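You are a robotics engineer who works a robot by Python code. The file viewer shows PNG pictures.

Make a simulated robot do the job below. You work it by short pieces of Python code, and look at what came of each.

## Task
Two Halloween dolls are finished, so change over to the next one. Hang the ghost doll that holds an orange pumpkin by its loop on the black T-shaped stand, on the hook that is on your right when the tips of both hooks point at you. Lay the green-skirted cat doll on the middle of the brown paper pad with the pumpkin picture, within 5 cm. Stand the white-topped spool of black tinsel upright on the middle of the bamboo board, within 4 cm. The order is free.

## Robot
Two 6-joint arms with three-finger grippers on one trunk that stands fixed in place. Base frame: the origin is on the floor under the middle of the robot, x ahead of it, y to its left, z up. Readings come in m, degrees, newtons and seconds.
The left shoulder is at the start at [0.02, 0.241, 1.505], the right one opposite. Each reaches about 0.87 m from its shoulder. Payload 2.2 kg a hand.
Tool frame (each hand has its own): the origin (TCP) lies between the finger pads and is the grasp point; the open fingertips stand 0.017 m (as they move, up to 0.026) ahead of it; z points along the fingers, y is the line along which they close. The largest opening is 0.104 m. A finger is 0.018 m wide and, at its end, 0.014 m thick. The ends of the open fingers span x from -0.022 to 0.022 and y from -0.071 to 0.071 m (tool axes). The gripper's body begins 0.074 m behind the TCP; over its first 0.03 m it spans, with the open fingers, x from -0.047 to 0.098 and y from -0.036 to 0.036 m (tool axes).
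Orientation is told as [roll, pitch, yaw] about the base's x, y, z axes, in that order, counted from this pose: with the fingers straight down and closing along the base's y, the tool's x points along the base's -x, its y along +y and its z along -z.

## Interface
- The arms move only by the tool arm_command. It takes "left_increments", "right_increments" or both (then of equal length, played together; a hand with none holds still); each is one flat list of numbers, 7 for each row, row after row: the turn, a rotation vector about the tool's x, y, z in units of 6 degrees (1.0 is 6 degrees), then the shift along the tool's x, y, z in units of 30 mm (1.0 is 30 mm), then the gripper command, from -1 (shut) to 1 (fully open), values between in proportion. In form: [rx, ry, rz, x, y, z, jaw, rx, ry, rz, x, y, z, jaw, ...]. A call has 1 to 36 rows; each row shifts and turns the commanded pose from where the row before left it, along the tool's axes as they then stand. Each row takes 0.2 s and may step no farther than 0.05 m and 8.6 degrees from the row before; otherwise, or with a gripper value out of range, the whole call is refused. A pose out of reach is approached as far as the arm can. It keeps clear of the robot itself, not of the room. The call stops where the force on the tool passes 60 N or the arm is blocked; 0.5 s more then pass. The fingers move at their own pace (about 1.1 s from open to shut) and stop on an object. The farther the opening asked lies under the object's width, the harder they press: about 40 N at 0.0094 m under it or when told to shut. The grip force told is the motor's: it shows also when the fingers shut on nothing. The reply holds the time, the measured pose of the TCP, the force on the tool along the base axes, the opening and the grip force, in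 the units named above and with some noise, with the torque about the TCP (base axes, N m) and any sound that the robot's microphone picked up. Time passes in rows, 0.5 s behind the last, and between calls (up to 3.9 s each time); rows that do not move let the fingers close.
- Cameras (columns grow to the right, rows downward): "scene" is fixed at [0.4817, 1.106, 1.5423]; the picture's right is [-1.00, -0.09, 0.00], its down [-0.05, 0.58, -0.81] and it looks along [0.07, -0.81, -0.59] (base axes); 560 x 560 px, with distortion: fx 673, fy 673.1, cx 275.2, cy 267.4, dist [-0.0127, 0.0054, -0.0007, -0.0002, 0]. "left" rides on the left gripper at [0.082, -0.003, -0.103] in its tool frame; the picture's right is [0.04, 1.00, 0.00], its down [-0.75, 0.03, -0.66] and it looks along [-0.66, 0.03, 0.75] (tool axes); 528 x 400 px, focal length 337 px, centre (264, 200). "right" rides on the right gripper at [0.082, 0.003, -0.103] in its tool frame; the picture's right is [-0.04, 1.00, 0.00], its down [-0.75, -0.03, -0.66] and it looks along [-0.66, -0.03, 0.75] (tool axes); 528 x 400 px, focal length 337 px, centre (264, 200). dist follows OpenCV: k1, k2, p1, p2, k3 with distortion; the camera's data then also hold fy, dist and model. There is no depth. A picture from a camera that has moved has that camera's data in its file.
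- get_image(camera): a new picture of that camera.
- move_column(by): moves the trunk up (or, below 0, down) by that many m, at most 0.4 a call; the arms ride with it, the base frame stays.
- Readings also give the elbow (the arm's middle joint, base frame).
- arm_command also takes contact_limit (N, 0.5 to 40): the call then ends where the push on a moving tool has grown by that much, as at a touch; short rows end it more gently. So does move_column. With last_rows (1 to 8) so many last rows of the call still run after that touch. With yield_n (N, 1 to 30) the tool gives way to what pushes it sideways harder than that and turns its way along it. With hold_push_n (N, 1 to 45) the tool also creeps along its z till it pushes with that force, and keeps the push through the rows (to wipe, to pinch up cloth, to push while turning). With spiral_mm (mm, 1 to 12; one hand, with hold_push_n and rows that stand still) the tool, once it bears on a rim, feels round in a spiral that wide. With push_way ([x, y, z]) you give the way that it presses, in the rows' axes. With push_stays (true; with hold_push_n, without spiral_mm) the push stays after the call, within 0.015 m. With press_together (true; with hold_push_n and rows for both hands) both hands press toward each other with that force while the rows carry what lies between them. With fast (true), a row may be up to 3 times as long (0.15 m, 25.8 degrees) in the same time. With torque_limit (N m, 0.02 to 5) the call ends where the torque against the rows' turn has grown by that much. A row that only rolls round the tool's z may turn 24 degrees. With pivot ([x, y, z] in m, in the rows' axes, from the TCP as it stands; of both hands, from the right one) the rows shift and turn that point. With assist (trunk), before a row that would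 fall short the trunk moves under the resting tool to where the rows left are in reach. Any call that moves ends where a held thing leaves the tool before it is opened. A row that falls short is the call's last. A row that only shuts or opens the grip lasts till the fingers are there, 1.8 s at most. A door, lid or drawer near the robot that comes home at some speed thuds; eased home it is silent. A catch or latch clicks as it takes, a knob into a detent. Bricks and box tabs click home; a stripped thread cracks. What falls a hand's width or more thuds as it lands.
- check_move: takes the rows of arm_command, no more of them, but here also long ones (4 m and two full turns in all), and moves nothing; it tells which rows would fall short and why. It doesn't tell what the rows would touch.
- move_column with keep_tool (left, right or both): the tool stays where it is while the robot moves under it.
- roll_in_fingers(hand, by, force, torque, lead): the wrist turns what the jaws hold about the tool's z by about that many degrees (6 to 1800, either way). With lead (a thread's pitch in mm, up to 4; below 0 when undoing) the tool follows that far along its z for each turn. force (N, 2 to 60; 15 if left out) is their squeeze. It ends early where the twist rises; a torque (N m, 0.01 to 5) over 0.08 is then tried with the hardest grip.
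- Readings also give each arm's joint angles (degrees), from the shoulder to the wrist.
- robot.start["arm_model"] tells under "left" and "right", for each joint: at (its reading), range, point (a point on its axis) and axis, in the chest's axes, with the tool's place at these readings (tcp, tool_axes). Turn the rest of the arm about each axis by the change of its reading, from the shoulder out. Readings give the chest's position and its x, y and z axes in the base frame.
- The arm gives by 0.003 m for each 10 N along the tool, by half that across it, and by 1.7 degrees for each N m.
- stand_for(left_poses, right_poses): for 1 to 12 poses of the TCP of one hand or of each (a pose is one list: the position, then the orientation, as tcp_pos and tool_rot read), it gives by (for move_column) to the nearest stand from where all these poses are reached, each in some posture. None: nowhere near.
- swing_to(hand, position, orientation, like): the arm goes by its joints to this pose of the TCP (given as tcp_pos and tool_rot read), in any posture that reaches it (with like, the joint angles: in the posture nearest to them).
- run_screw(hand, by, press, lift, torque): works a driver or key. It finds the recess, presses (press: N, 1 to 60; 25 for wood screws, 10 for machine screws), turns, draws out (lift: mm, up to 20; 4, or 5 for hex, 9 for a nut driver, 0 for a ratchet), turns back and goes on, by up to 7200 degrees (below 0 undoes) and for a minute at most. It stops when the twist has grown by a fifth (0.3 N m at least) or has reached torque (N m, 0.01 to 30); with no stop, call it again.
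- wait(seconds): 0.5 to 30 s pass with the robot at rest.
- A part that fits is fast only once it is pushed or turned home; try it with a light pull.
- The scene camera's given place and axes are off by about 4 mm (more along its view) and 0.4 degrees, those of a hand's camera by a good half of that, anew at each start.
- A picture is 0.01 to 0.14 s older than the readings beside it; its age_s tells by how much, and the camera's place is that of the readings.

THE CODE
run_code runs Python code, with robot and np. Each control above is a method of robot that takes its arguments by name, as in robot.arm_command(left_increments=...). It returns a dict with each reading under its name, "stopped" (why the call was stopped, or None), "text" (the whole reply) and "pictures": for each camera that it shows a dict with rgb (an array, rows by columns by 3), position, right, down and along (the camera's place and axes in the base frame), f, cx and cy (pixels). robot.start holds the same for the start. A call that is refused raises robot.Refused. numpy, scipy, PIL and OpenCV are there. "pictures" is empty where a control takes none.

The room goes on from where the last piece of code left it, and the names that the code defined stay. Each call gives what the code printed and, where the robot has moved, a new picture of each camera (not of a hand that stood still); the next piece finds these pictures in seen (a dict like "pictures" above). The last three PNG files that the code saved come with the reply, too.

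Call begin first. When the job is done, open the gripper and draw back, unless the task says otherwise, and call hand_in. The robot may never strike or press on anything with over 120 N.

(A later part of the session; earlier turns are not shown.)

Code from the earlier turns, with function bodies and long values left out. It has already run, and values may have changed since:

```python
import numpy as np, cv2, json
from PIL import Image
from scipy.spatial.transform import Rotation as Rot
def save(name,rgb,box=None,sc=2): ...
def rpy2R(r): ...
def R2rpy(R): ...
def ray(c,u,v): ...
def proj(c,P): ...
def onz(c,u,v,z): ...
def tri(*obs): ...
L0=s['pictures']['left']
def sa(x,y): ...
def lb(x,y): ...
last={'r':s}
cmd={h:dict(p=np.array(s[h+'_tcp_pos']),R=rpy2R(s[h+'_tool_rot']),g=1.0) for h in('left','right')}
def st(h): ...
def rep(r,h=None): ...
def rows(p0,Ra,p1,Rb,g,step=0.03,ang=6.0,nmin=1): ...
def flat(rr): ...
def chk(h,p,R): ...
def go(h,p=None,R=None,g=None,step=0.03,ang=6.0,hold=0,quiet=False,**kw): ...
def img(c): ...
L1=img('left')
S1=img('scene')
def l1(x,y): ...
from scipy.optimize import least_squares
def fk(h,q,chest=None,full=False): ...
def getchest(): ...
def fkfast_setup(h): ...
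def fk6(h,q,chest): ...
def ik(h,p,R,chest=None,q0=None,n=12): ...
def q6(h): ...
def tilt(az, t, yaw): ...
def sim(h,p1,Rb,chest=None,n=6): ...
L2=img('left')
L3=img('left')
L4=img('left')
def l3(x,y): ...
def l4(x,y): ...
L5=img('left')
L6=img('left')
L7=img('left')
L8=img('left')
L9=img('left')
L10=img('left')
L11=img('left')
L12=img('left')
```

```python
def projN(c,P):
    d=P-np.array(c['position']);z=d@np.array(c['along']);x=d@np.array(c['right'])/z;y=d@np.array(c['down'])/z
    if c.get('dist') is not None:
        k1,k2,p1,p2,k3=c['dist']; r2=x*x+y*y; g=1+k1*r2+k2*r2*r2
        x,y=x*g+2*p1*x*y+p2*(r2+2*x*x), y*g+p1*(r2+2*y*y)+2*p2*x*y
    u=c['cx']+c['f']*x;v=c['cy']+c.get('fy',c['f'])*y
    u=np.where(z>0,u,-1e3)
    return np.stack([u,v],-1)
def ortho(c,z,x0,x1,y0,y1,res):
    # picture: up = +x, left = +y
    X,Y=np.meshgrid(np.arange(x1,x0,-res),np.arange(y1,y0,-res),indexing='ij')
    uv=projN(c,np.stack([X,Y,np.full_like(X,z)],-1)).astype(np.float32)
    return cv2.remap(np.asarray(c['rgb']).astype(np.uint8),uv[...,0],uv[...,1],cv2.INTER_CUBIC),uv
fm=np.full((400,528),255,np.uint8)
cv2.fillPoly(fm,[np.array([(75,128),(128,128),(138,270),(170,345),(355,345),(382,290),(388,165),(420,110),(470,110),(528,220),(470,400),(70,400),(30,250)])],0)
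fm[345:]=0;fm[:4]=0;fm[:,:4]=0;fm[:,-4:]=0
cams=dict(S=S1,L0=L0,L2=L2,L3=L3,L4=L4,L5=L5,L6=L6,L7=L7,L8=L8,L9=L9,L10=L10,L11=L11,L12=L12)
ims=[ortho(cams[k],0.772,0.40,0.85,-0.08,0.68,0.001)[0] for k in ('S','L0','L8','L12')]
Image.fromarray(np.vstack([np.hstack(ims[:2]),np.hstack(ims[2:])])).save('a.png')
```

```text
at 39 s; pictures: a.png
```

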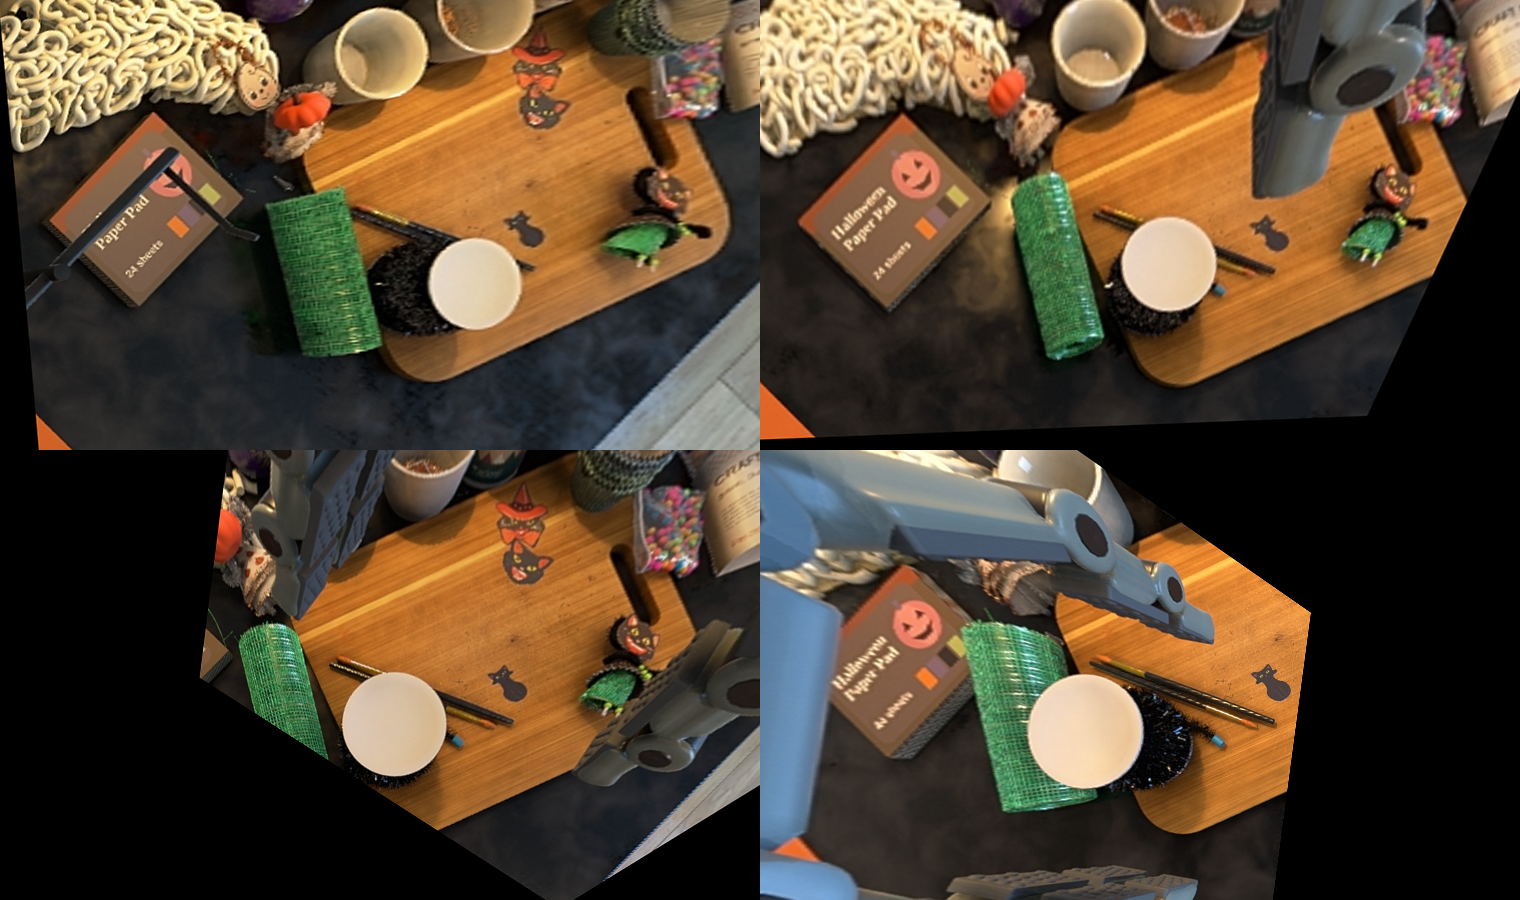

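```python
def o2w(col,row): return np.array([0.85-row*0.001,0.68-col*0.001])
feats={'pk':('L3',o2w(917-760,173),0),'sw1':('L3',o2w(950-760,203),0),'sw2':('L3',o2w(927-760,228),0),'txt':('L2',o2w(880-760,222),0),'sh':('L2',o2w(895-760,255),0),'corner':('L3',o2w(905-760,128),0),
       'cat':('L9',o2w(507,684-450),1),'face':('L8',o2w(529,563-450),1),'hat':('L8',o2w(521,512-450),1),'knot':('L9',o2w(513,638-450),1)}
obs=[]
res=0.0004;ht=0.018;hs=0.036
def gray(x): return cv2.GaussianBlur(x.astype(np.float32),(0,0),1.2)
for fn,(ref,xy,pl) in feats.items():
    T,uvT=ortho(cams[ref],0.772,xy[0]-ht,xy[0]+ht,xy[1]-ht,xy[1]+ht,res)
    line=fn+': '
    for k,c in cams.items():
        I,uv=ortho(c,0.772,xy[0]-hs,xy[0]+hs,xy[1]-hs,xy[1]+hs,res)
        m=cv2.matchTemplate(gray(I),gray(T),cv2.TM_CCOEFF_NORMED)
        _,mx,_,(j,i)=cv2.minMaxLoc(m)
        if mx<0.8 or not(0<i<m.shape[0]-1 and 0<j<m.shape[1]-1): continue
        P=np.array([xy[0]+hs-i*res-ht,xy[1]+hs-j*res-ht,0.772]);u=projN(c,P)
        sub=uv[i:i+T.shape[0],j:j+T.shape[1]]
        H,W=c['rgb'].shape[:2]
        if sub.min()<0 or sub[...,0].max()>W-1 or sub[...,1].max()>H-1: continue
        if k!='S' and (fm[sub[...,1].astype(int),sub[...,0].astype(int)]==0).mean()>0.1: continue
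        obs.append((fn,k,u));line+=f'{k}({mx:.2f},{(P[0]-xy[0])*1e3:.1f},{(P[1]-xy[1])*1e3:.1f}) '
    print(line)
def corr(c,d):
    M=np.array([c['right'],c['down'],c['along']]).T
    M2=M@Rot.from_rotvec(d[3:6]).as_matrix();o=dict(c)
    o['position']=np.array(c['position'])+M@d[:3];o['right'],o['down'],o['along']=M2.T
    return o
fl=list(feats);kl=list(cams)
def unpack(x): return x[:6],x[6:12],x[12:14],x[14:14+2*len(fl)].reshape(-1,2),x[14+2*len(fl):].reshape(-1,6)
def fun(x):
    dl,ds,zz,XY,per=unpack(x);out=[]
    cc={k:corr(cams[k],ds if k=='S' else dl+per[i]) for i,k in enumerate(kl)}
    for fn,k,u in obs:
        out+=list((projN(cc[k],np.r_[XY[fl.index(fn)],zz[feats[fn][2]]])-u)/0.4)
    out+=list(dl/np.r_[[0.002]*3,[0.004]*3])+list(ds/np.r_[0.004,0.004,0.008,[0.007]*3])+list((per/np.r_[[0.0005]*3,[0.0015]*3]).ravel())
    return np.array(out)
x0=np.r_[np.zeros(12),0.772,0.772,np.array([feats[f][1] for f in fl]).ravel(),np.zeros(6*len(kl))]
o=least_squares(fun,x0,loss='soft_l1',x_scale=0.001)
dL,dS,zz,XY,per=unpack(o.x);print(dL,dS,zz);print(XY)
print('rms px',np.sqrt(np.mean(o.fun[:2*len(obs)]**2))*0.4, np.abs(per).max(0))
```

```text
pk: L0(0.96,1.6,0.4) L2(0.99,-0.4,-0.4) L3(1.00,0.0,0.0) L4(0.99,0.0,0.0) L5(0.99,0.0,-0.8) L6(0.99,1.6,0.8) L7(0.99,0.0,0.8) L12(0.96,2.0,-0.8) 
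sw1: L0(0.99,1.6,-0.0) L2(1.00,-0.4,-0.4) L3(1.00,0.0,-0.0) L4(1.00,-0.4,-0.0) L5(1.00,-0.4,-0.8) L7(1.00,0.0,0.8) L12(0.90,1.6,-0.4) 
sw2: S(0.99,3.2,-12.0) L0(0.98,1.6,0.0) L2(1.00,-0.4,-0.4) L3(1.00,0.0,0.0) L5(1.00,-0.4,-0.8) L12(0.98,2.0,-0.8) 
txt: L0(0.93,2.0,0.4) L2(1.00,0.0,0.0) L4(0.98,0.0,0.4) L5(0.97,0.0,-0.4) L12(0.90,2.0,-0.8) 
sh: S(0.96,3.6,-11.6) L0(0.94,2.0,0.4) L2(1.00,0.0,0.0) L3(0.99,0.4,0.4) L12(0.91,2.4,-0.8) 
corner: S(0.96,4.0,-10.4) L0(0.97,2.4,0.8) L2(0.99,0.0,0.0) L3(1.00,0.0,0.0) L4(0.98,0.4,0.0) L5(0.92,3.2,-3.2) L6(0.97,2.0,1.2) L7(0.97,0.4,1.2) 
cat: S(0.96,3.6,-17.2) L0(0.97,-0.8,-2.4) L8(0.99,-0.8,-0.4) L9(1.00,0.0,0.0) L11(0.99,-2.0,-2.0) L12(0.99,0.0,-4.0) 
face: S(0.91,5.2,-16.4) L8(1.00,0.0,0.0) L9(0.96,0.8,0.4) L11(0.95,-1.2,-2.0) 
hat: S(0.96,5.6,-16.4) L8(1.00,0.0,0.0) 
knot: S(0.96,4.4,-16.4) L7(0.97,-1.6,0.0) L8(0.97,-0.8,0.0) L9(1.00,0.0,0.0) L11(0.98,-2.0,-2.4) L12(0.98,0.4,-4.4) 
[-0.0013  0.0016  0.0007 -0.0024  0.0001 -0.0011] [-0.0002  0.0006 -0.0005 -0.0063  0.0011  0.0041] [0.7749 0.7736]
[[0.6788 0.5218]
 [0.6487 0.4889]
 [0.6239 0.5117]
 [0.6302 0.5588]
 [0.5975 0.5438]
 [0.7239 0.534 ]
 [0.6168 0.1708]
 [0.7385 0.1492]
 [0.7894 0.157 ]
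 [0.6629 0.1648]]
rms px 0.3460789626144851 [0.0003 0.0003 0.0002 0.002  0.0009 0.0007]
at 39 s; pictures: none, as the robot has not moved
```

```python
CC={k:corr(cams[k],dS if k=='S' else dL+per[i]) for i,k in enumerate(kl)}
CC['L1']=corr(L1,dL)
def cimg(c='left'):
    return corr(img(c),dS if c=='scene' else dL)
ims=[ortho(CC[k],0.774,0.42,0.87,-0.10,0.68,0.001)[0] for k in ('S','L0','L9','L11')]
for im in ims:
    for x in np.arange(0.45,0.87,0.05):
        for y in np.arange(-0.05,0.68,0.05): cv2.circle(im,(int(round((0.68-y)*1000)),int(round((0.87-x)*1000))),1,(0,255,255),-1)
Image.fromarray(np.vstack([np.hstack(ims[:2]),np.hstack(ims[2:])])).save('a.png')
def px(k,x,y,x0=0,y0=0,sc=2.2): return (CC[k],x0+(x+.5)/sc-.5,y0+(y+.5)/sc-.5)
print('spool top',tri(px('L8',640,167),px('L12',556,510),px('L0',344,226),px('S',819,365,0,200,3)))
print('blue',tri(px('L8',494,225),px('L12',524,252),px('L9',928,24),px('L11',795,339)))
print('hook tip',tri(px('S',624,95,140,400,7),px('L1',197,156,165,160,7)))
print('hook bend',tri(px('S',566,192,140,400,7),px('L1',193,130,165,160,7)))
print('hook root',tri(px('S',205,425,140,400,7),px('L1',141,256,165,160,7)))
print('bar end',tri(px('S',138,380,140,400,7),px('L1',90,250,165,160,7)))
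print('post top',tri(px('S',656,918,140,400,7),px('L1',564,385,165,160,7)))
print('pad',[onz(*px('S',x,y,0,200,3),0.775) for x,y in[(606,657),(388,793),(577,1012),(801,848)]])
print('pad',[onz(*px('L0',x,y),0.775) for x,y in[(567,302),(658,390),(795,290),(703,186)]])
```

```text
spool top (array([0.557 , 0.2906, 0.8322]), [0.0031, 0.0014, 0.0009, 0.0015])
blue (array([0.5595, 0.2219, 0.7772]), [0.0001, 0.0003, 0.0, 0.0003])
hook tip (array([0.5555, 0.7231, 1.1035]), [0.0, 0.0])
hook bend (array([0.5622, 0.7297, 1.0927]), [0.0001, 0.0001])
hook root (array([0.599 , 0.7667, 1.0915]), [0.0002, 0.0002])
bar end (array([0.6077, 0.7613, 1.0914]), [0.0007, 0.0007])
post top (array([0.5369, 0.8312, 1.1011]), [0.0001, 0.0001])
pad [array([0.649 , 0.4497, 0.775 ]), array([0.7351, 0.5385, 0.775 ]), array([0.628 , 0.6404, 0.775 ]), array([0.5428, 0.5522, 0.775 ])]
pad [array([0.6462, 0.4493, 0.775 ]), array([0.7365, 0.5367, 0.775 ]), array([0.6269, 0.6403, 0.775 ]), array([0.5413, 0.5499, 0.775 ])]
at 39 s; pictures: a.png
```

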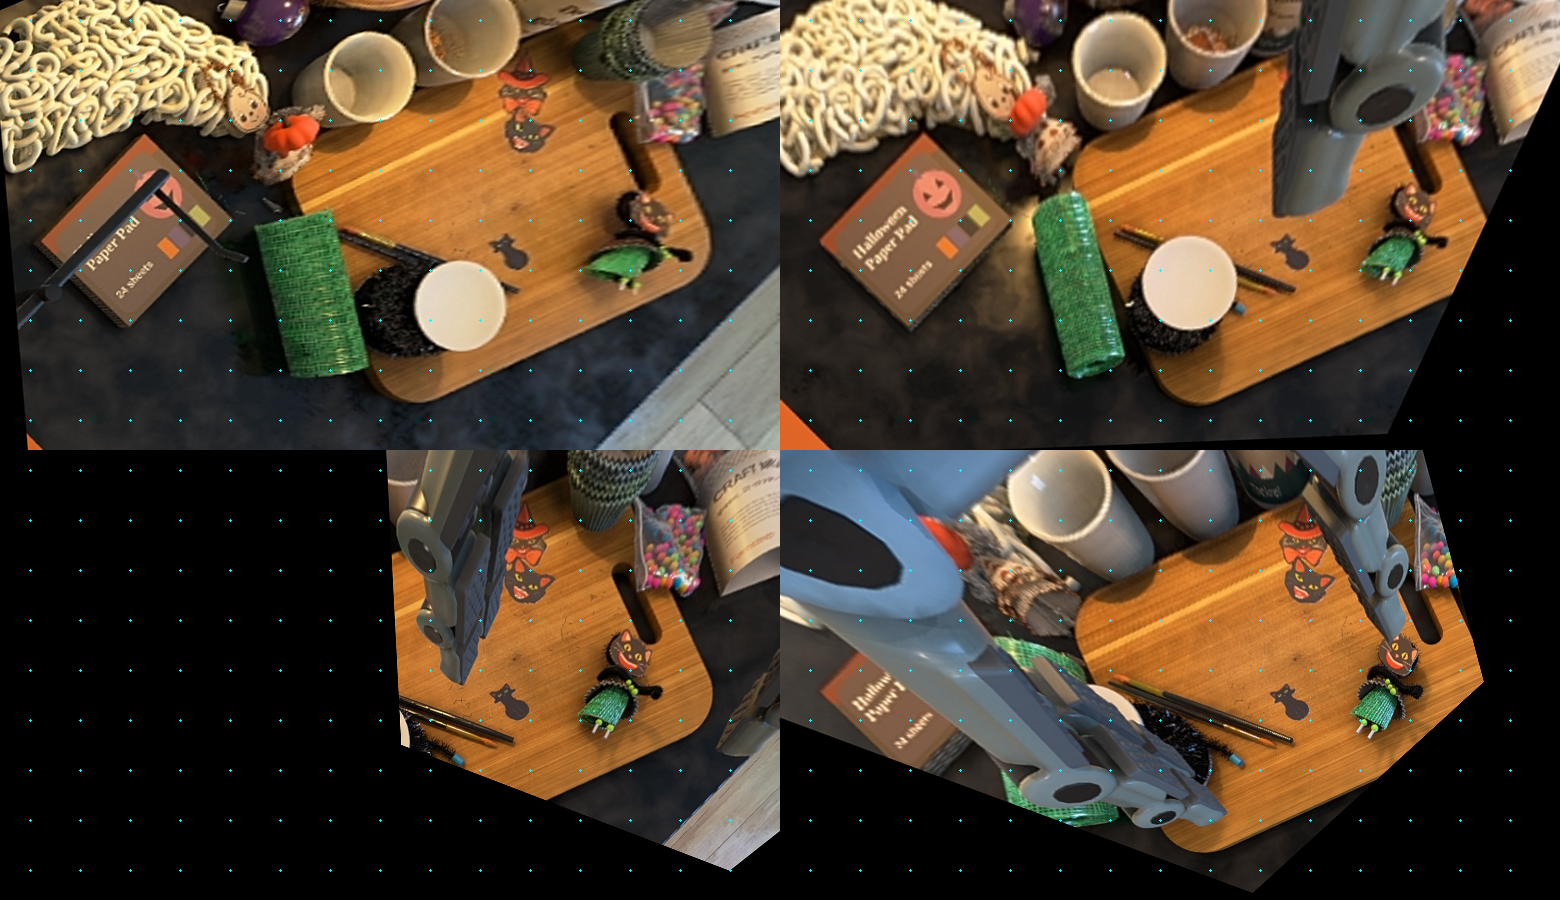

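```python
def p3(x,y): return px('L3',x,y,140,80,5)
def p4(x,y): return px('L4',x,y,130,20,4)
def p5(x,y): return px('L5',x,y,130,20,4)
def p6(x,y): return px('L6',x,y,130,20,4)
def ps(x,y): return px('S',x,y,80,355,9)
G={}
for k,ob in dict(
 looptip=[p3(635,800),p4(555,845),p5(250,781),p6(790,738),ps(135,632)],
 eyeR=[p3(527,558),p4(476,578),p6(512,577),ps(508,482)],
 eyeL=[p5(268,520),p6(477,632),ps(442,430)],
 nose=[p4(422,578),p5(309,515),p6(475,598),ps(487,444)],
 curl=[p3(505,655),p4(443,688),p5(258,608),p6(568,668),ps(358,482)],
 headtop=[p3(548,692),p4(480,731),p5(270,659),p6(628,688),ps(303,508)],
 pumpkin=[p3(405,508),p4(366,492),p5(383,451),p6(310,581),ps(658,282)],
 stemtip=[p4(402,632),p5(337,572),p6(410,660),ps(556,300)],
 pk1=[p3(277,354),p4(235,319),p5(346,245),p6(184,515)],
 pk2=[p3(367,331),p4(336,299),p5(428,284),p6(226,456)],
 pk3=[p3(317,397),p4(271,377),p5(331,301)],
 footL=[p3(272,125),p4(238,88),p5(416,46)],footR=[p3(335,105),p4(312,70),p5(480,77)],
 handL=[p5(225,355),p6(262,700),ps(577,172),p4(205,480)],
 armR=[p3(450,355),p4(422,340),p5(462,345),p6(305,435)],
 skL=[p3(122,258),p4(72,207),p5(255,35)],skR=[p3(420,140),p4(405,97),p5(558,168)],
 sk2L=[p3(140,305),p4(88,262),p5(224,90)],sk2R=[p3(445,185),p4(425,157),p5(545,228)],
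 ).items():
    G[k],e=tri(*ob);print(k,G[k],e)
# loop outline: fit a plane curve by triangulating side points between two views
def poly(f,pts,n=40):
    pts=np.array(pts,float);t=np.r_[0,np.cumsum(np.linalg.norm(np.diff(pts,axis=0),axis=1))]
    tt=np.linspace(0,t[-1],n);return [f(np.interp(a,t,pts[:,0]),np.interp(a,t,pts[:,1])) for a in tt]
lp4=poly(p4,[(395,685),(420,735),(450,780),(490,818),(525,840),(555,846),(578,830),(583,795),(570,745),(540,690)],14)
lp5=poly(p5,[(215,565),(202,620),(198,690),(208,740),(230,772),(255,782),(285,765),(310,725),(322,680),(330,645)],120)
lp6=poly(p6,[(535,688),(600,718),(660,740),(720,752),(770,750),(790,735),(782,705),(740,675),(690,645),(635,622)],120)
LP=[]
for a in lp4:
    o,d=ray(*a);best=None
    for t in np.arange(0.15,0.30,0.0005):
        P=o+t*d
        e=sum(min(np.hypot(*(proj(l[0][0],P)-np.array([x[1:] for x in l])).T)) for l in (lp5,lp6))
        if best is None or e<best[0]: best=(e,P)
    LP.append(best[1]);print(best[1],round(best[0],1))
LP=np.array(LP)
```

```text
looptip [0.7845 0.5107 0.8187] [0.0005, 0.0008, 0.0011, 0.0008, 0.0006]
eyeR [0.7402 0.4646 0.8059] [0.0004, 0.0001, 0.0006, 0.0001]
eyeL [0.7534 0.4547 0.8061] [0.0002, 0.0002, 0.0001]
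nose [0.7456 0.4565 0.8054] [0.0003, 0.0001, 0.0004, 0.0002]
curl [0.7625 0.4708 0.811 ] [0.0005, 0.0006, 0.0003, 0.0002, 0.0003]
headtop [0.7662 0.4815 0.8146] [0.0012, 0.0003, 0.0012, 0.0004, 0.0018]
pumpkin [0.7202 0.4347 0.8222] [0.0001, 0.0002, 0.0004, 0.0006, 0.0006]
stemtip [0.7333 0.4491 0.8323] [0.0008, 0.0005, 0.0008, 0.0004]
pk1 [0.717 0.409 0.802] [0.0002, 0.0002, 0.0003, 0.0004]
pk2 [0.7075 0.4207 0.7997] [0.0002, 0.0001, 0.0004, 0.0003]
pk3 [0.7242 0.4181 0.801 ] [0.0003, 0.0003, 0.0001]
footL [0.7033 0.3978 0.764 ] [0.0003, 0.0004, 0.0003]
footR [0.6947 0.4062 0.7637] [0.0, 0.0003, 0.0003]
handL [0.739  0.4137 0.8214] [0.003, 0.0067, 0.0023, 0.0053]
armR [0.7072 0.4352 0.798 ] [0.0, 0.0005, 0.0004, 0.0001]
skL [0.7224 0.3816 0.7863] [0.0007, 0.0009, 0.0016]
skR [0.6843 0.4186 0.7784] [0.0001, 0.0002, 0.0001]
sk2L [0.7302 0.3869 0.7872] [0.0006, 0.0004, 0.0009]
sk2R [0.6886 0.4252 0.7824] [0.0011, 0.0007, 0.0011]
[0.7697 0.4644 0.8087] 1.3
[0.7742 0.4699 0.8099] 0.9
[0.7772 0.475  0.8125] 0.3
[0.781  0.4812 0.8137] 0.4
[0.7839 0.4876 0.8151] 0.5
[0.7863 0.4944 0.8162] 0.4
[0.7874 0.5013 0.8172] 0.3
[0.7885 0.5091 0.8164] 0.9
[0.7808 0.511  0.8183] 1.0
[0.7735 0.5089 0.8169] 0.6
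[0.7674 0.5042 0.8151] 0.8
[0.7618 0.4986 0.8136] 1.7
[0.7586 0.4931 0.8115] 0.7
[0.755  0.4874 0.8099] 0.8
at 39 s; pictures: none, as the robot has not moved
```

```python
def p10(x,y): return px('L10',x,y,150,40,4)
def p9(x,y): return px('L9',x,y)
def p11(x,y): return px('L11',x,y)
def pS(x,y): return px('S',x,y,0,200,3)
K={}
for k,ob in dict(
 footA=[p10(568,244),p9(507,246),p11(467,135)],footB=[p10(657,253),p9(543,249),p11(486,175)],
 beadA=[p10(559,313),p9(508,273),p11(431,147)],beadB=[p10(639,327),p9(541,276),p11(448,183)],
 b1=[p10(506,532),p9(492,364),p11(317,193)],b3=[p10(555,568),p9(515,378),p11(319,226)],
 eyeA=[p10(544,678),p9(520,428),p11(235,246)],eyeB=[p10(610,703),p9(550,438),p11(248,282)],
 hand=[p10(388,550),p9(447,374),p11(243,138)],
 skB=[p10(772,345),p9(599,278),p11(468,230)],skA=[p10(527,325),p9(497,282),p11(408,122)],
 colA=[p10(443,425),p9(468,322),p11(330,105)],colB=[p10(755,450),p9(599,325),p11(410,262)],
 coltop=[p10(600,550),p9(530,374),p11(322,225)],
 ).items():
    K[k],e=tri(*ob);print(k,K[k],e)
ims=[ortho(CC[k],0.795,0.55,0.70,0.01,0.15,0.0003)[0] for k in ('L10','L11','S')]
for im in ims:
    for x in np.arange(0.56,0.70,0.02):
        for y in np.arange(0.02,0.15,0.02): cv2.circle(im,(int(round((0.15-y)/.0003)),int(round((0.70-x)/.0003))),2,(0,255,255) if abs(x-0.6)+abs(y-0.1)>1e-3 else (255,0,255),-1)
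Image.fromarray(np.hstack(ims)).save('a.png')
```

```text
footA [0.5717 0.0882 0.8036] [0.0007, 0.0007, 0.0003]
footB [0.577  0.0986 0.8023] [0.0008, 0.0006, 0.0002]
beadA [0.5815 0.0831 0.8015] [0.0006, 0.0006, 0.0002]
beadB [0.5873 0.0926 0.7994] [0.0005, 0.0004, 0.0002]
b1 [0.6076 0.0668 0.8122] [0.0008, 0.0007, 0.0003]
b3 [0.6158 0.0718 0.8119] [0.0006, 0.0005, 0.0002]
eyeA [0.6455 0.057  0.8001] [0.0006, 0.0006, 0.0002]
eyeB [0.6558 0.0653 0.7975] [0.0006, 0.0005, 0.0002]
hand [0.6095 0.0453 0.8074] [0.0006, 0.0005, 0.0003]
skB [0.6002 0.1075 0.7879] [0.0008, 0.0008, 0.0002]
skA [0.5846 0.0755 0.7948] [0.001, 0.0019, 0.0018]
colA [0.5956 0.0575 0.7953] [0.001, 0.0019, 0.0026]
colB [0.619  0.1003 0.7875] [0.0012, 0.0014, 0.0023]
coltop [0.6227 0.0732 0.7994] [0.0022, 0.0018, 0.0006]
at 39 s; pictures: a.png
```

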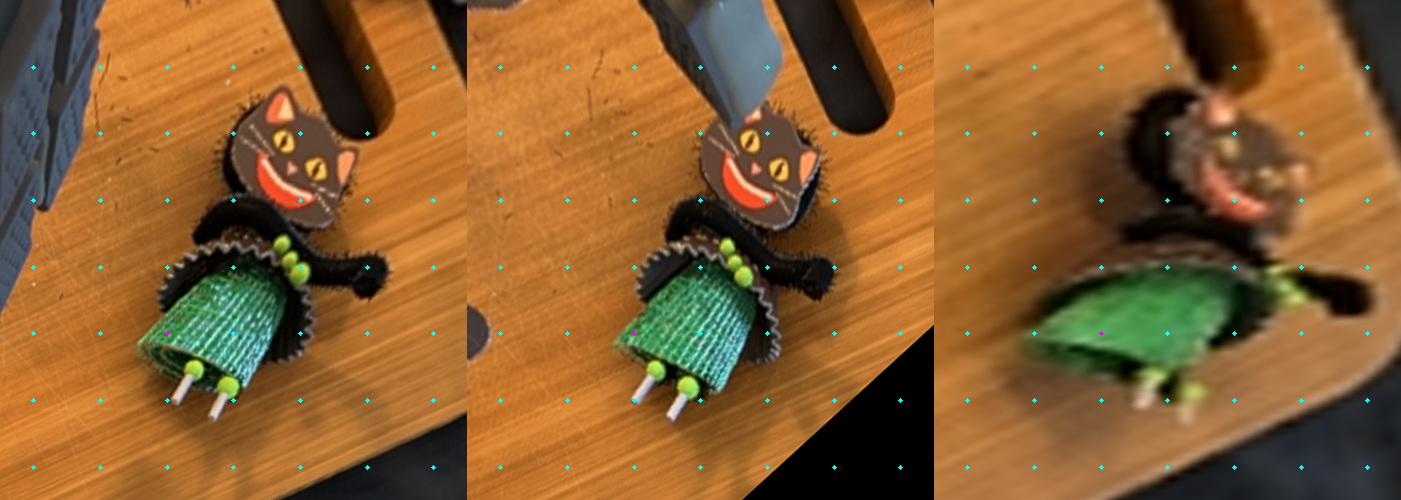

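```python
Rc=tilt(-75,10,-28);Pc=np.array([0.605,0.080,0.806]);print(R2rpy(Rc),Rc)
for cz in (1.28,1.24,1.2): print(cz,ik('left',Pc,Rc,cz,q0=[50,-10,30,0,-80,-20]),ik('left',Pc-Rc[:,2]*0.08,Rc,cz,q0=[50,-10,30,0,-80,-20]))
r=go('left',[0.56,0.15,0.92],tilt(-75,10,-28))
r=robot.move_column(by=-0.10,keep_tool='left');rep(r,'left');print(r['chest position'])
chk('left',Pc-Rc[:,2]*0.08,Rc)
```

```text
[ -7.3482  -6.8014 -27.5628] [[-0.8803  0.4723  0.0449]
 [ 0.4595  0.8722 -0.1677]
 [-0.1184 -0.127  -0.9848]]
1.28 [(array([ 46.5, -11.8,  38. ,   1.1, -81.2, -19.8]), array([0.287, 0.171, 1.071]), np.float64(0.0))] [(array([ 44.1, -11.9,  56.8,   0.7, -97.6, -19.8]), array([0.278, 0.17 , 1.061]), np.float64(0.0))]
1.24 [(array([ 45.2, -12.5,  47.7,   0.4, -89.5, -19.3]), array([0.282, 0.167, 1.026]), np.float64(0.0))] [(array([  45.5,  -12.4,   61.5,    0.5, -103.6,  -19.2]), array([0.283, 0.167, 1.027]), np.float64(0.0))]
1.2 [(array([ 45.4, -13.1,  54.3,  -0. , -96.4, -18.9]), array([0.282, 0.163, 0.988]), np.float64(0.0))] [(array([  47.7,  -12.8,   64.8,    0.6, -109.1,  -18.5]), array([0.291, 0.165, 0.998]), np.float64(0.0))]
left p [0.5588, 0.1484, 0.9203] rot [-7.4, -6.8, -27.9] F [-0.6, -0.4, 1.0] gap 0.1038 gf 0.0 J [33.1, -6.4, 0.0, 63.5, 4.0, -93.4, -24.7] elb [0.2326, 0.2029, 1.1257]
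  > left joints allow a turn about the tool's z of: [140.0, -190.0]
left p [0.5598, 0.149, 0.9196] rot [-7.4, -6.8, -27.8] F [-0.6, 0.4, 0.5] gap 0.1038 gf 0.1 J [36.2, -7.5, 0.0, 77.5, 3.5, -109.4, -22.9] elb [0.2467, 0.1953, 1.0376]
[0.0065, -0.0003, 1.297]
every row is in reach
at 45 s; pictures: scene, right, left
```

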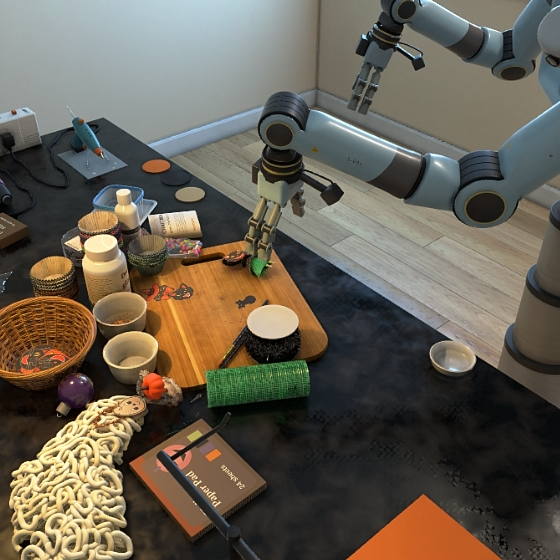

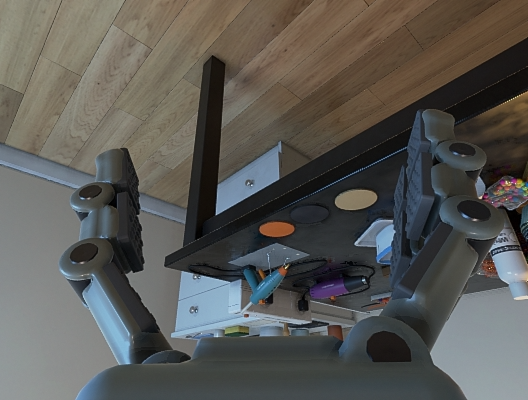

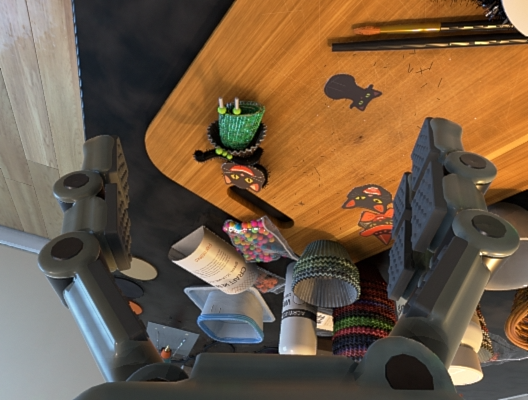

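```python
def gg(w): return float(np.clip(-1+2*w/0.104,-1,1))
r=go('left',Pc-Rc[:,2]*0.08,Rc,g=gg(0.072),step=0.02,quiet=True)
r=robot.move_column(by=-0.03);rep(r,'left')
r=go('left',Pc-Rc[:,2]*0.05,Rc,step=0.015,hold=2)
chk('left',Pc,Rc)
def mark(c,pts,col=(0,255,255),sc=2.2,name='a.png',box=None):
    im=Image.fromarray(np.asarray(c['rgb']).astype(np.uint8));x0=y0=0
    if box: im=im.crop(box);x0,y0=box[:2]
    im=np.array(im.resize((int(im.width*sc),int(im.height*sc)),Image.LANCZOS))
    for P in pts:
        u=proj(c,P);cv2.circle(im,(int(round((u[0]-x0+.5)*sc)),int(round((u[1]-y0+.5)*sc))),3,col,-1)
    Image.fromarray(im).save(name)
def tips(P,R,w,ahead=0.024):
    return [P+R@np.array([x,y,ahead]) for x,y in[(-0.009,-w/2),(0.009,-w/2),(-0.022,w/2),(-0.004,w/2),(0.004,w/2),(0.022,w/2)]]
c=cimg();mark(c,tips(Pc,Rc,0.048,0.012)+tips(*st('left'),last['r']['left_finger_gap']))
```

```text
left p [0.6, 0.0923, 0.856] rot [-7.3, -6.7, -27.3] F [0.4, 0.3, 0.0] gap 0.072 gf 0.1 J [44.0, -12.0, 0.0, 57.3, 0.2, -96.3, -19.9] elb [0.2745, 0.1693, 1.0389]
left p [0.602, 0.0893, 0.8528] rot [-7.2, -6.6, -27.8] F [0.1, -0.2, 0.4] gap 0.072 gf 0.1 J [44.6, -12.3, 0.0, 55.8, 0.1, -95.6, -20.1] elb [0.2778, 0.1702, 1.042]
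  > left joints allow a turn about the tool's z of: [150.0, -190.0]
every row is in reach
at 48 s; pictures: scene, right, left, a.png
```

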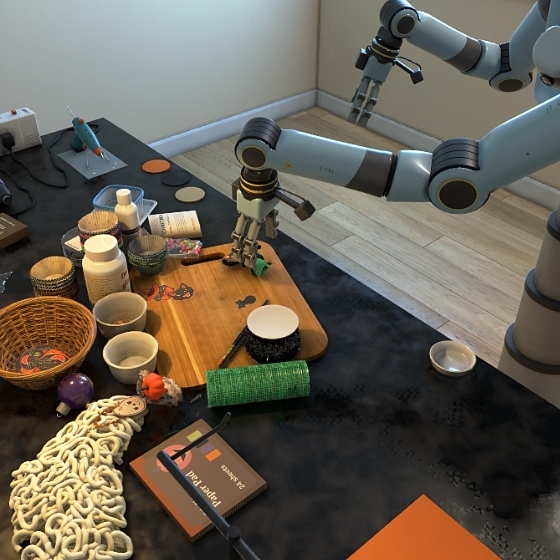

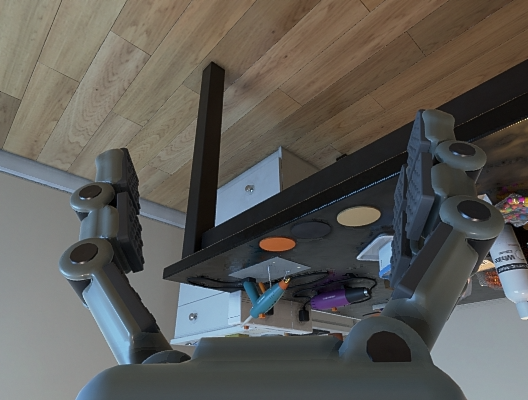

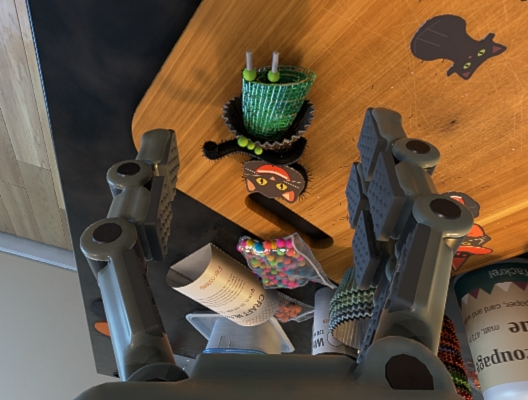

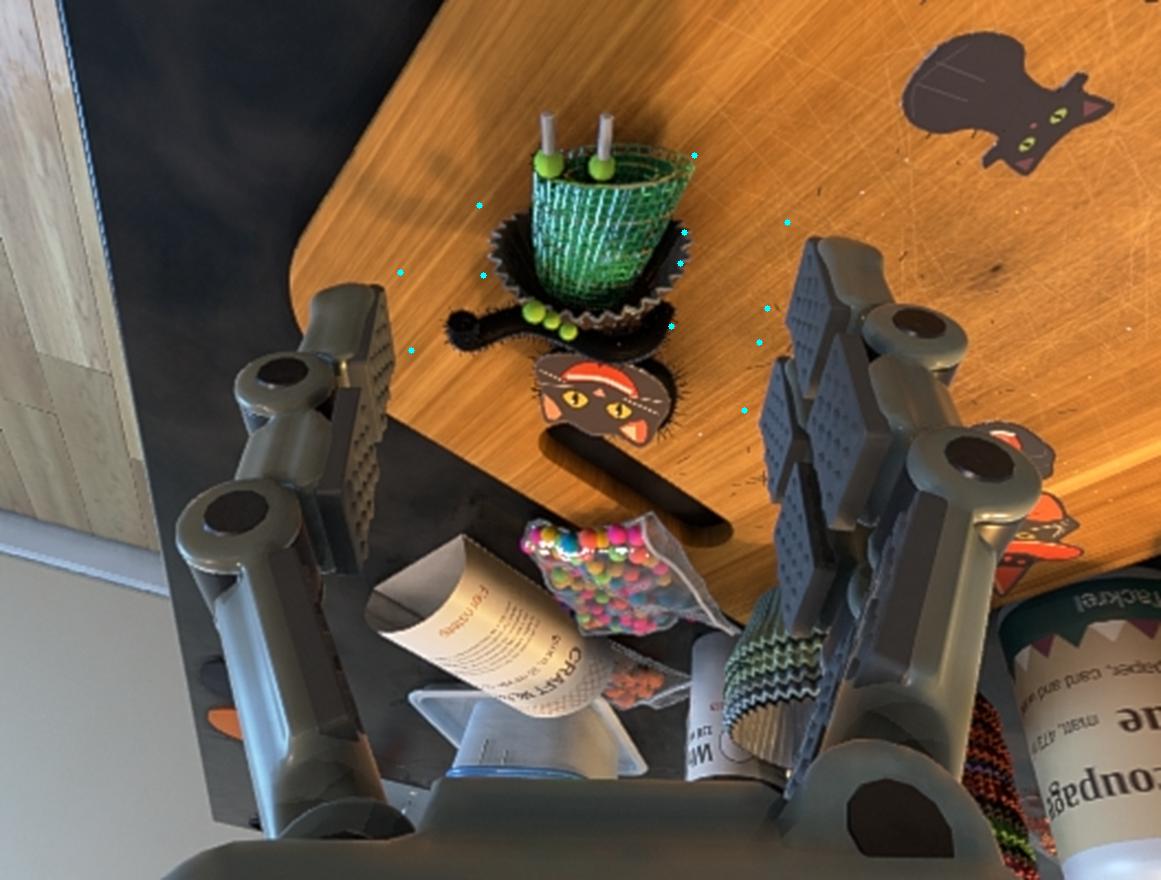

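```python
Pc=np.array([0.6055,0.0805,0.809])
r=go('left',Pc,Rc,g=gg(0.066),step=0.008,hold=2,contact_limit=4)
c=cimg();mark(c,tips(*st('left'),0.048,0.012))
```

```text
left p [0.6063, 0.0768, 0.8087] rot [-7.6, -7.1, -27.3] F [0.5, -0.8, -0.7] gap 0.0658 gf 0.2 J [45.9, -12.4, 0.0, 45.3, 0.6, -86.0, -19.4] elb [0.2806, 0.167, 1.0467]
  > left joints allow a turn about the tool's z of: [150.0, -190.0]
at 50 s; pictures: scene, left, a.png
```

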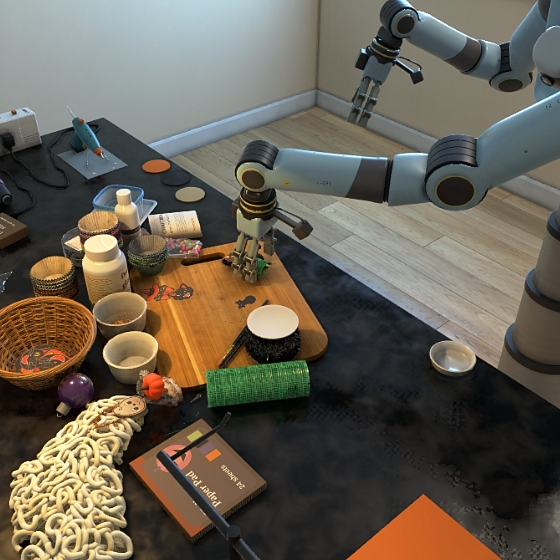

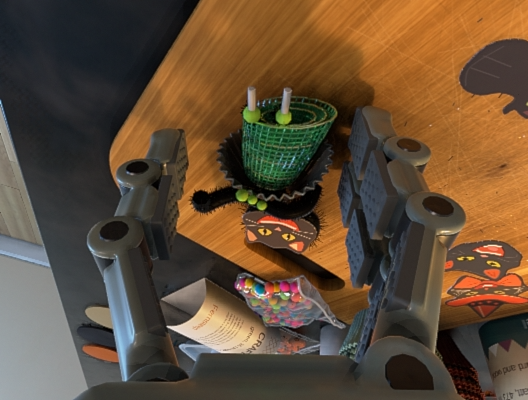

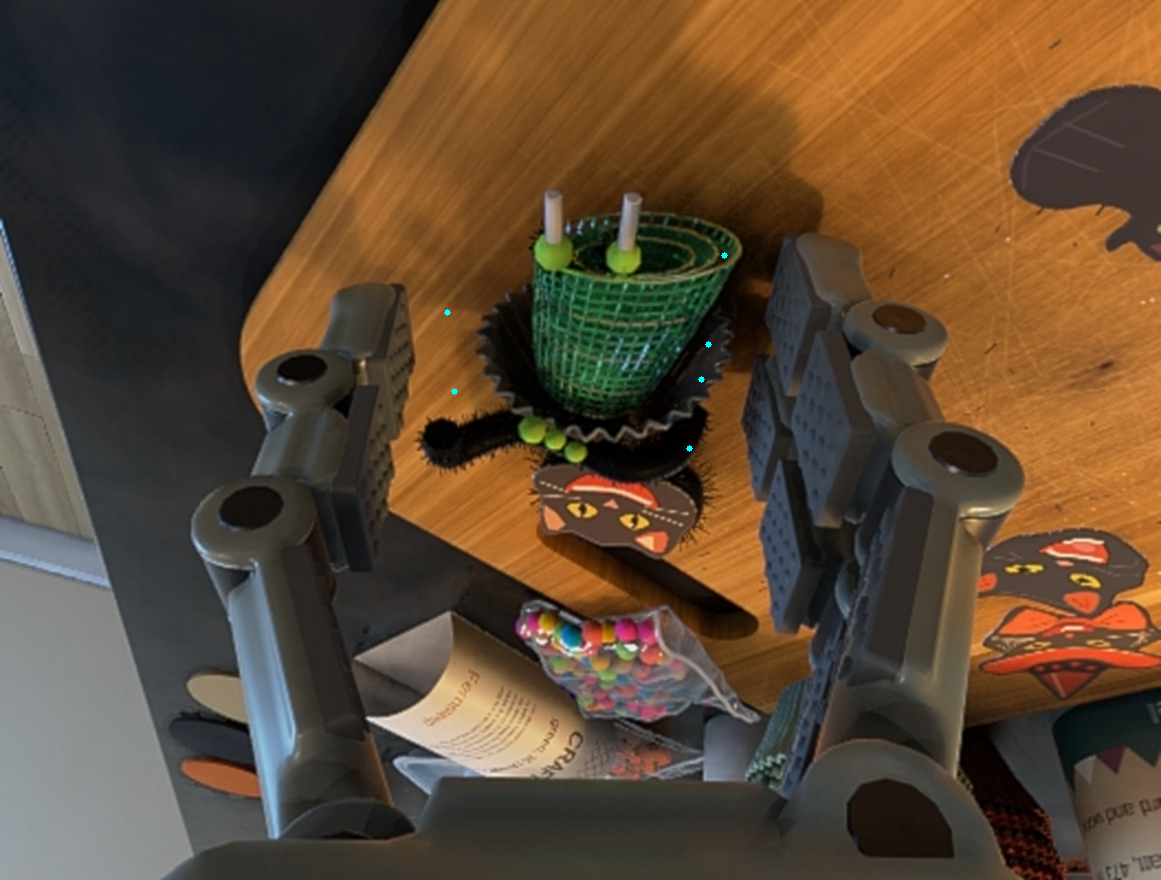

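```python
r=go('left',Pc+np.array([-0.001,0.001,-0.0005]),Rc,step=0.004,hold=2,contact_limit=4)
def grip(w,h='left',n=3):
    g=gg(w);cmd[h]['g']=g
    r=robot.arm_command(**{h+'_increments':flat([[0,0,0,0,0,0,g]]*n)});last['r']=r
    print('ask',w,'gap',r[h+'_finger_gap'],'gf',r[h+'_finger_force'],'F',r[h+'_ft_force'],r['stopped']);return r
for w in (0.054,0.049,0.045,0.041):
    r=grip(w)
    if r['left_finger_force']>10: break
c=cimg();mark(c,[])
```

```text
left p [0.6048, 0.0832, 0.8087] rot [-7.1, -6.7, -27.7] F [0.1, 0.4, 0.2] gap 0.0656 gf 0.0 J [45.3, -12.1, 0.0, 46.6, 0.2, -86.7, -20.1] elb [0.2816, 0.1723, 1.0443]
  > left joints allow a turn about the tool's z of: [150.0, -190.0]
ask 0.054 gap 0.0533 gf 0.1 F [0.0, -0.1, -0.1] None
ask 0.049 gap 0.0485 gf 0.0 F [0.3, -0.7, 0.4] None
ask 0.045 gap 0.0467 gf 6.3 F [0.8, -0.2, -0.8] None
ask 0.041 gap 0.0467 gf 18.0 F [-0.3, -0.4, 0.7] None
at 55 s; pictures: scene, left, a.png
```

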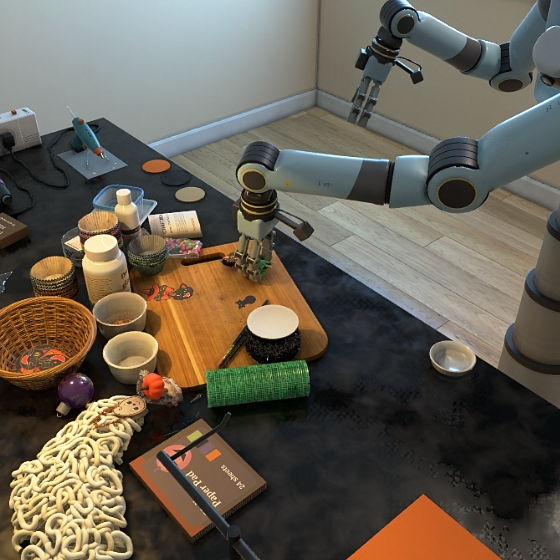

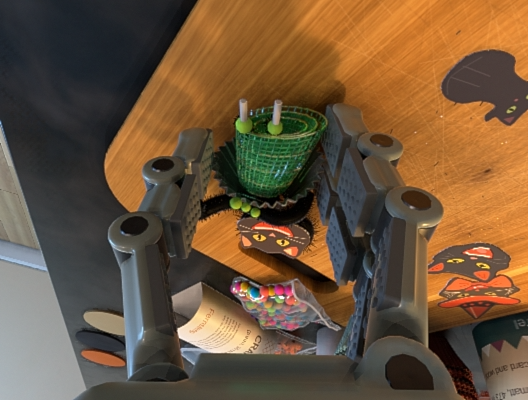

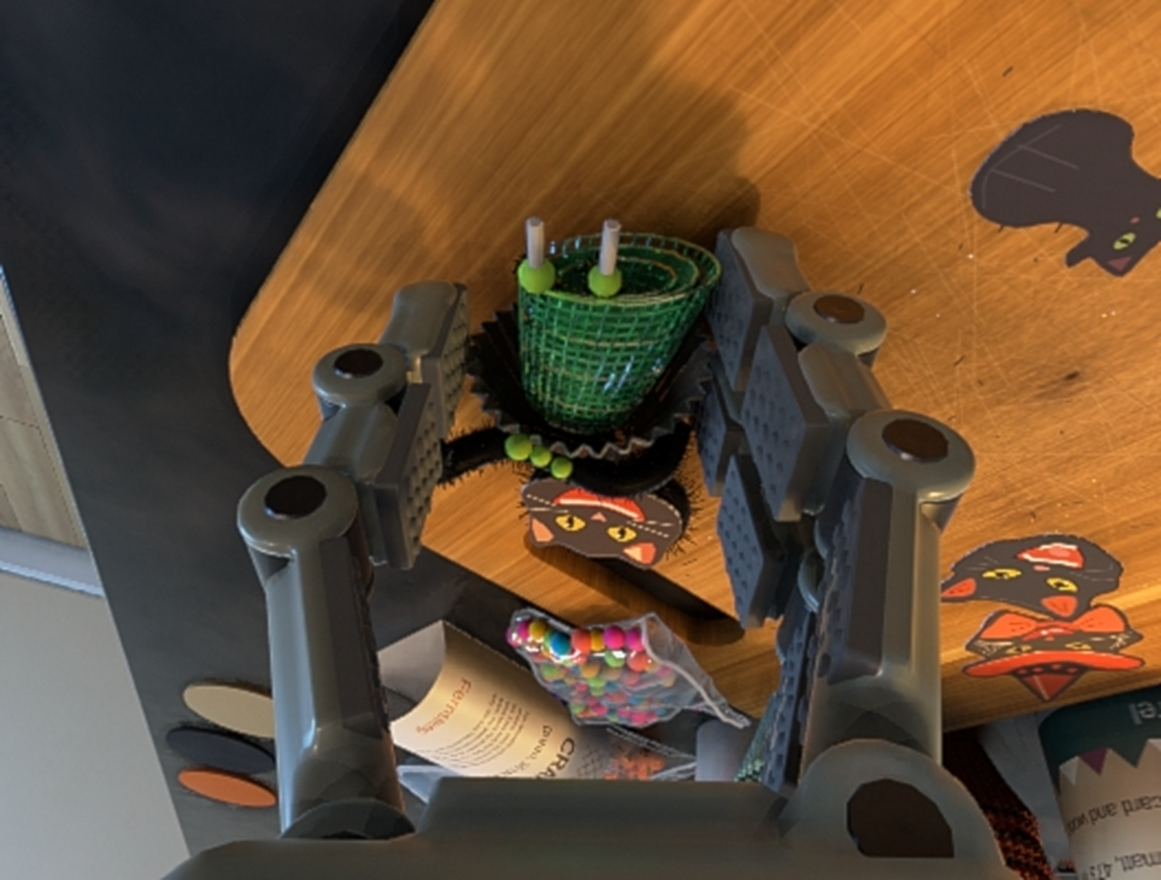

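```python
Pcg,Rcg=st('left')
r=go('left',Pcg+[0,0.005,0.03],step=0.008)
r=go('left',Pcg+[-0.005,0.03,0.10],step=0.015)
Rz=lambda a: Rot.from_euler('z',a,degrees=True).as_matrix()
PAD=np.array([0.638,0.545])
for a in (80,95):
    Rp=Rz(a)@Rcg;off=Rz(a)@(np.array([0.617,0.075,0])-Pcg*[1,1,0]);Pp=np.r_[PAD-off[:2],Pcg[2]+0.0013];print(a,Pp,R2rpy(Rp))
    for cz in (1.2,1.15,1.1):
        ch=(np.array([0.016,0,cz]),np.eye(3))
        print('  ',cz,ik('left',Pp,Rp,ch,q0=[60,25,30,10,-80,30]),ik('left',Pp+[0,0,0.09],Rp,ch,q0=[60,25,30,10,-80,30]))
```

```text
left p [0.6061, 0.0916, 0.8408] rot [-7.1, -6.6, -27.7] F [0.3, 0.7, 0.5] gap 0.0467 gf 17.5 J [45.1, -11.9, 0.0, 52.6, 0.3, -92.6, -20.2] elb [0.2808, 0.1676, 1.0431]
  > left joints allow a turn about the tool's z of: [150.0, -190.0]
left p [0.5966, 0.11, 0.9097] rot [-7.1, -6.6, -27.7] F [-0.7, 0.7, 0.0] gap 0.0467 gf 17.8 J [44.9, -11.0, 0.0, 66.1, 1.0, -105.9, -20.5] elb [0.2805, 0.1755, 1.0414]
  > left joints allow a turn about the tool's z of: [150.0, -190.0]
80 [0.6275 0.5334 0.8109] [-7.1 -6.6 52.3]
   1.2 [(array([ 55.6,  27.3,  30.6,  18.1, -80.1,  28.4]), array([0.304, 0.398, 1.053]), np.float64(0.0))] [(array([ 56.5,  29.4,  44.6,  18.9, -94.8,  31.2]), array([0.302, 0.409, 1.061]), np.float64(0.0))]
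   1.15 [(array([ 55. ,  28.6,  40.3,  18.9, -89.1,  30.4]), array([0.3  , 0.405, 1.003]), np.float64(0.0))] [(array([  59.9,   30. ,   47.6,   18.2, -100.9,   31.6]), array([0.308, 0.412, 1.028]), np.float64(0.0))]
   1.1 [(array([ 57.1,  29.5,  45.4,  18.8, -96.1,  31.4]), array([0.303, 0.41 , 0.964]), np.float64(0.0))] [(array([  64.7,   30.1,   48.2,   16.6, -106.1,   31.2]), array([0.317, 0.413, 1.001]), np.float64(0.0))]
95 [0.6309 0.5311 0.8109] [-7.1 -6.6 67.3]
   1.2 [(array([ 55.7,  26.2,  31. ,  14.8, -79.9,  44.7]), array([0.307, 0.392, 1.052]), np.float64(0.0))] [(array([ 56.8,  28.1,  44.9,  15.5, -94.7,  46.7]), array([0.305, 0.403, 1.06 ]), np.float64(0.0))]
   1.15 [(array([ 55.2,  27.4,  40.5,  15.5, -88.9,  46.2]), array([0.303, 0.399, 1.002]), np.float64(0.0))] [(array([  60.1,   28.7,   47.8,   14.8, -100.8,   46.8]), array([0.312, 0.406, 1.027]), np.float64(0.0))]
   1.1 [(array([ 57.3,  28.3,  45.6,  15.4, -96. ,  46.8]), array([0.306, 0.404, 0.963]), np.float64(0.0))] [(array([  64.9,   28.8,   48.4,   13.3, -105.8,   46.2]), array([0.321, 0.407, 1.   ]), np.float64(0.0))]
at 58 s; pictures: scene, left
```

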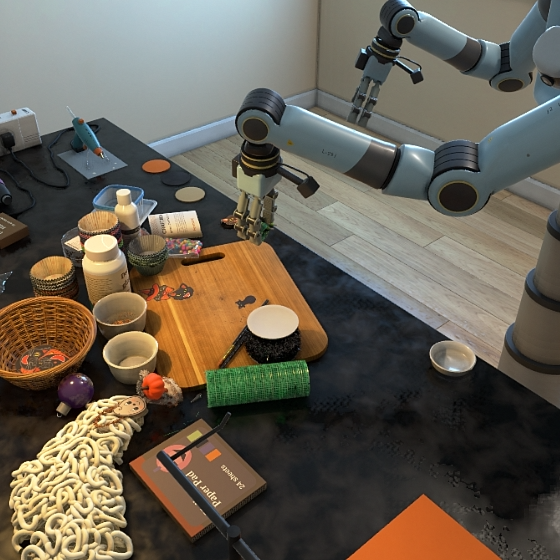

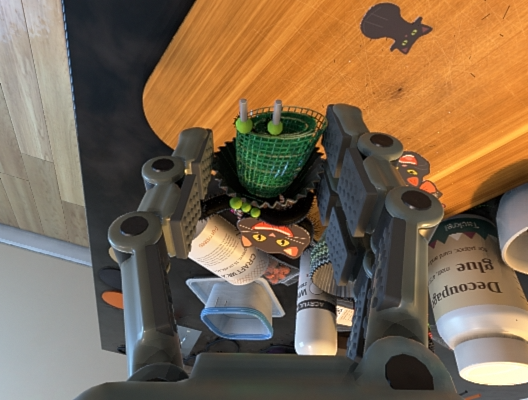

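```python
Rp=Rz(80)@Rcg;Pp=np.array([0.6275,0.5334,0.8109])
chk('left',[0.61,0.45,0.91],Rz(65)@Rcg)
r=go('left',[0.61,0.45,0.91],Rz(65)@Rcg,step=0.025)
r=robot.move_column(by=-0.07,keep_tool='left');rep(r,'left');print(r['chest position'])
r=go('left',Pp+[0,0,0.04],Rp,step=0.015)
chk('left',Pp,Rp)
```

```text
every row is in reach
left p [0.612, 0.452, 0.9069] rot [-7.2, -6.6, 37.1] F [0.1, 0.6, -0.5] gap 0.0467 gf 17.7 J [46.8, 23.7, 0.0, 57.4, 21.0, -95.3, 24.4] elb [0.2741, 0.3791, 1.0647]
  > left joints allow a turn about the tool's z of: [190.0, -140.0]
left p [0.6127, 0.4504, 0.9073] rot [-7.5, -6.5, 37.1] F [-0.4, 0.3, -0.1] gap 0.0467 gf 17.7 J [50.9, 25.8, 0.0, 65.5, 23.0, -105.6, 26.7] elb [0.2865, 0.3939, 1.009]
[0.0164, -0.0005, 1.1981]
left p [0.6256, 0.5357, 0.8495] rot [-7.0, -6.4, 52.4] F [0.0, -0.7, -0.2] gap 0.0467 gf 17.8 J [57.7, 28.8, 0.0, 40.4, 19.3, -88.7, 30.4] elb [0.2978, 0.4057, 1.0483]
  > left joints allow a turn about the tool's z of: [200.0, -140.0]
every row is in reach
at 65 s; pictures: scene, right, left
```

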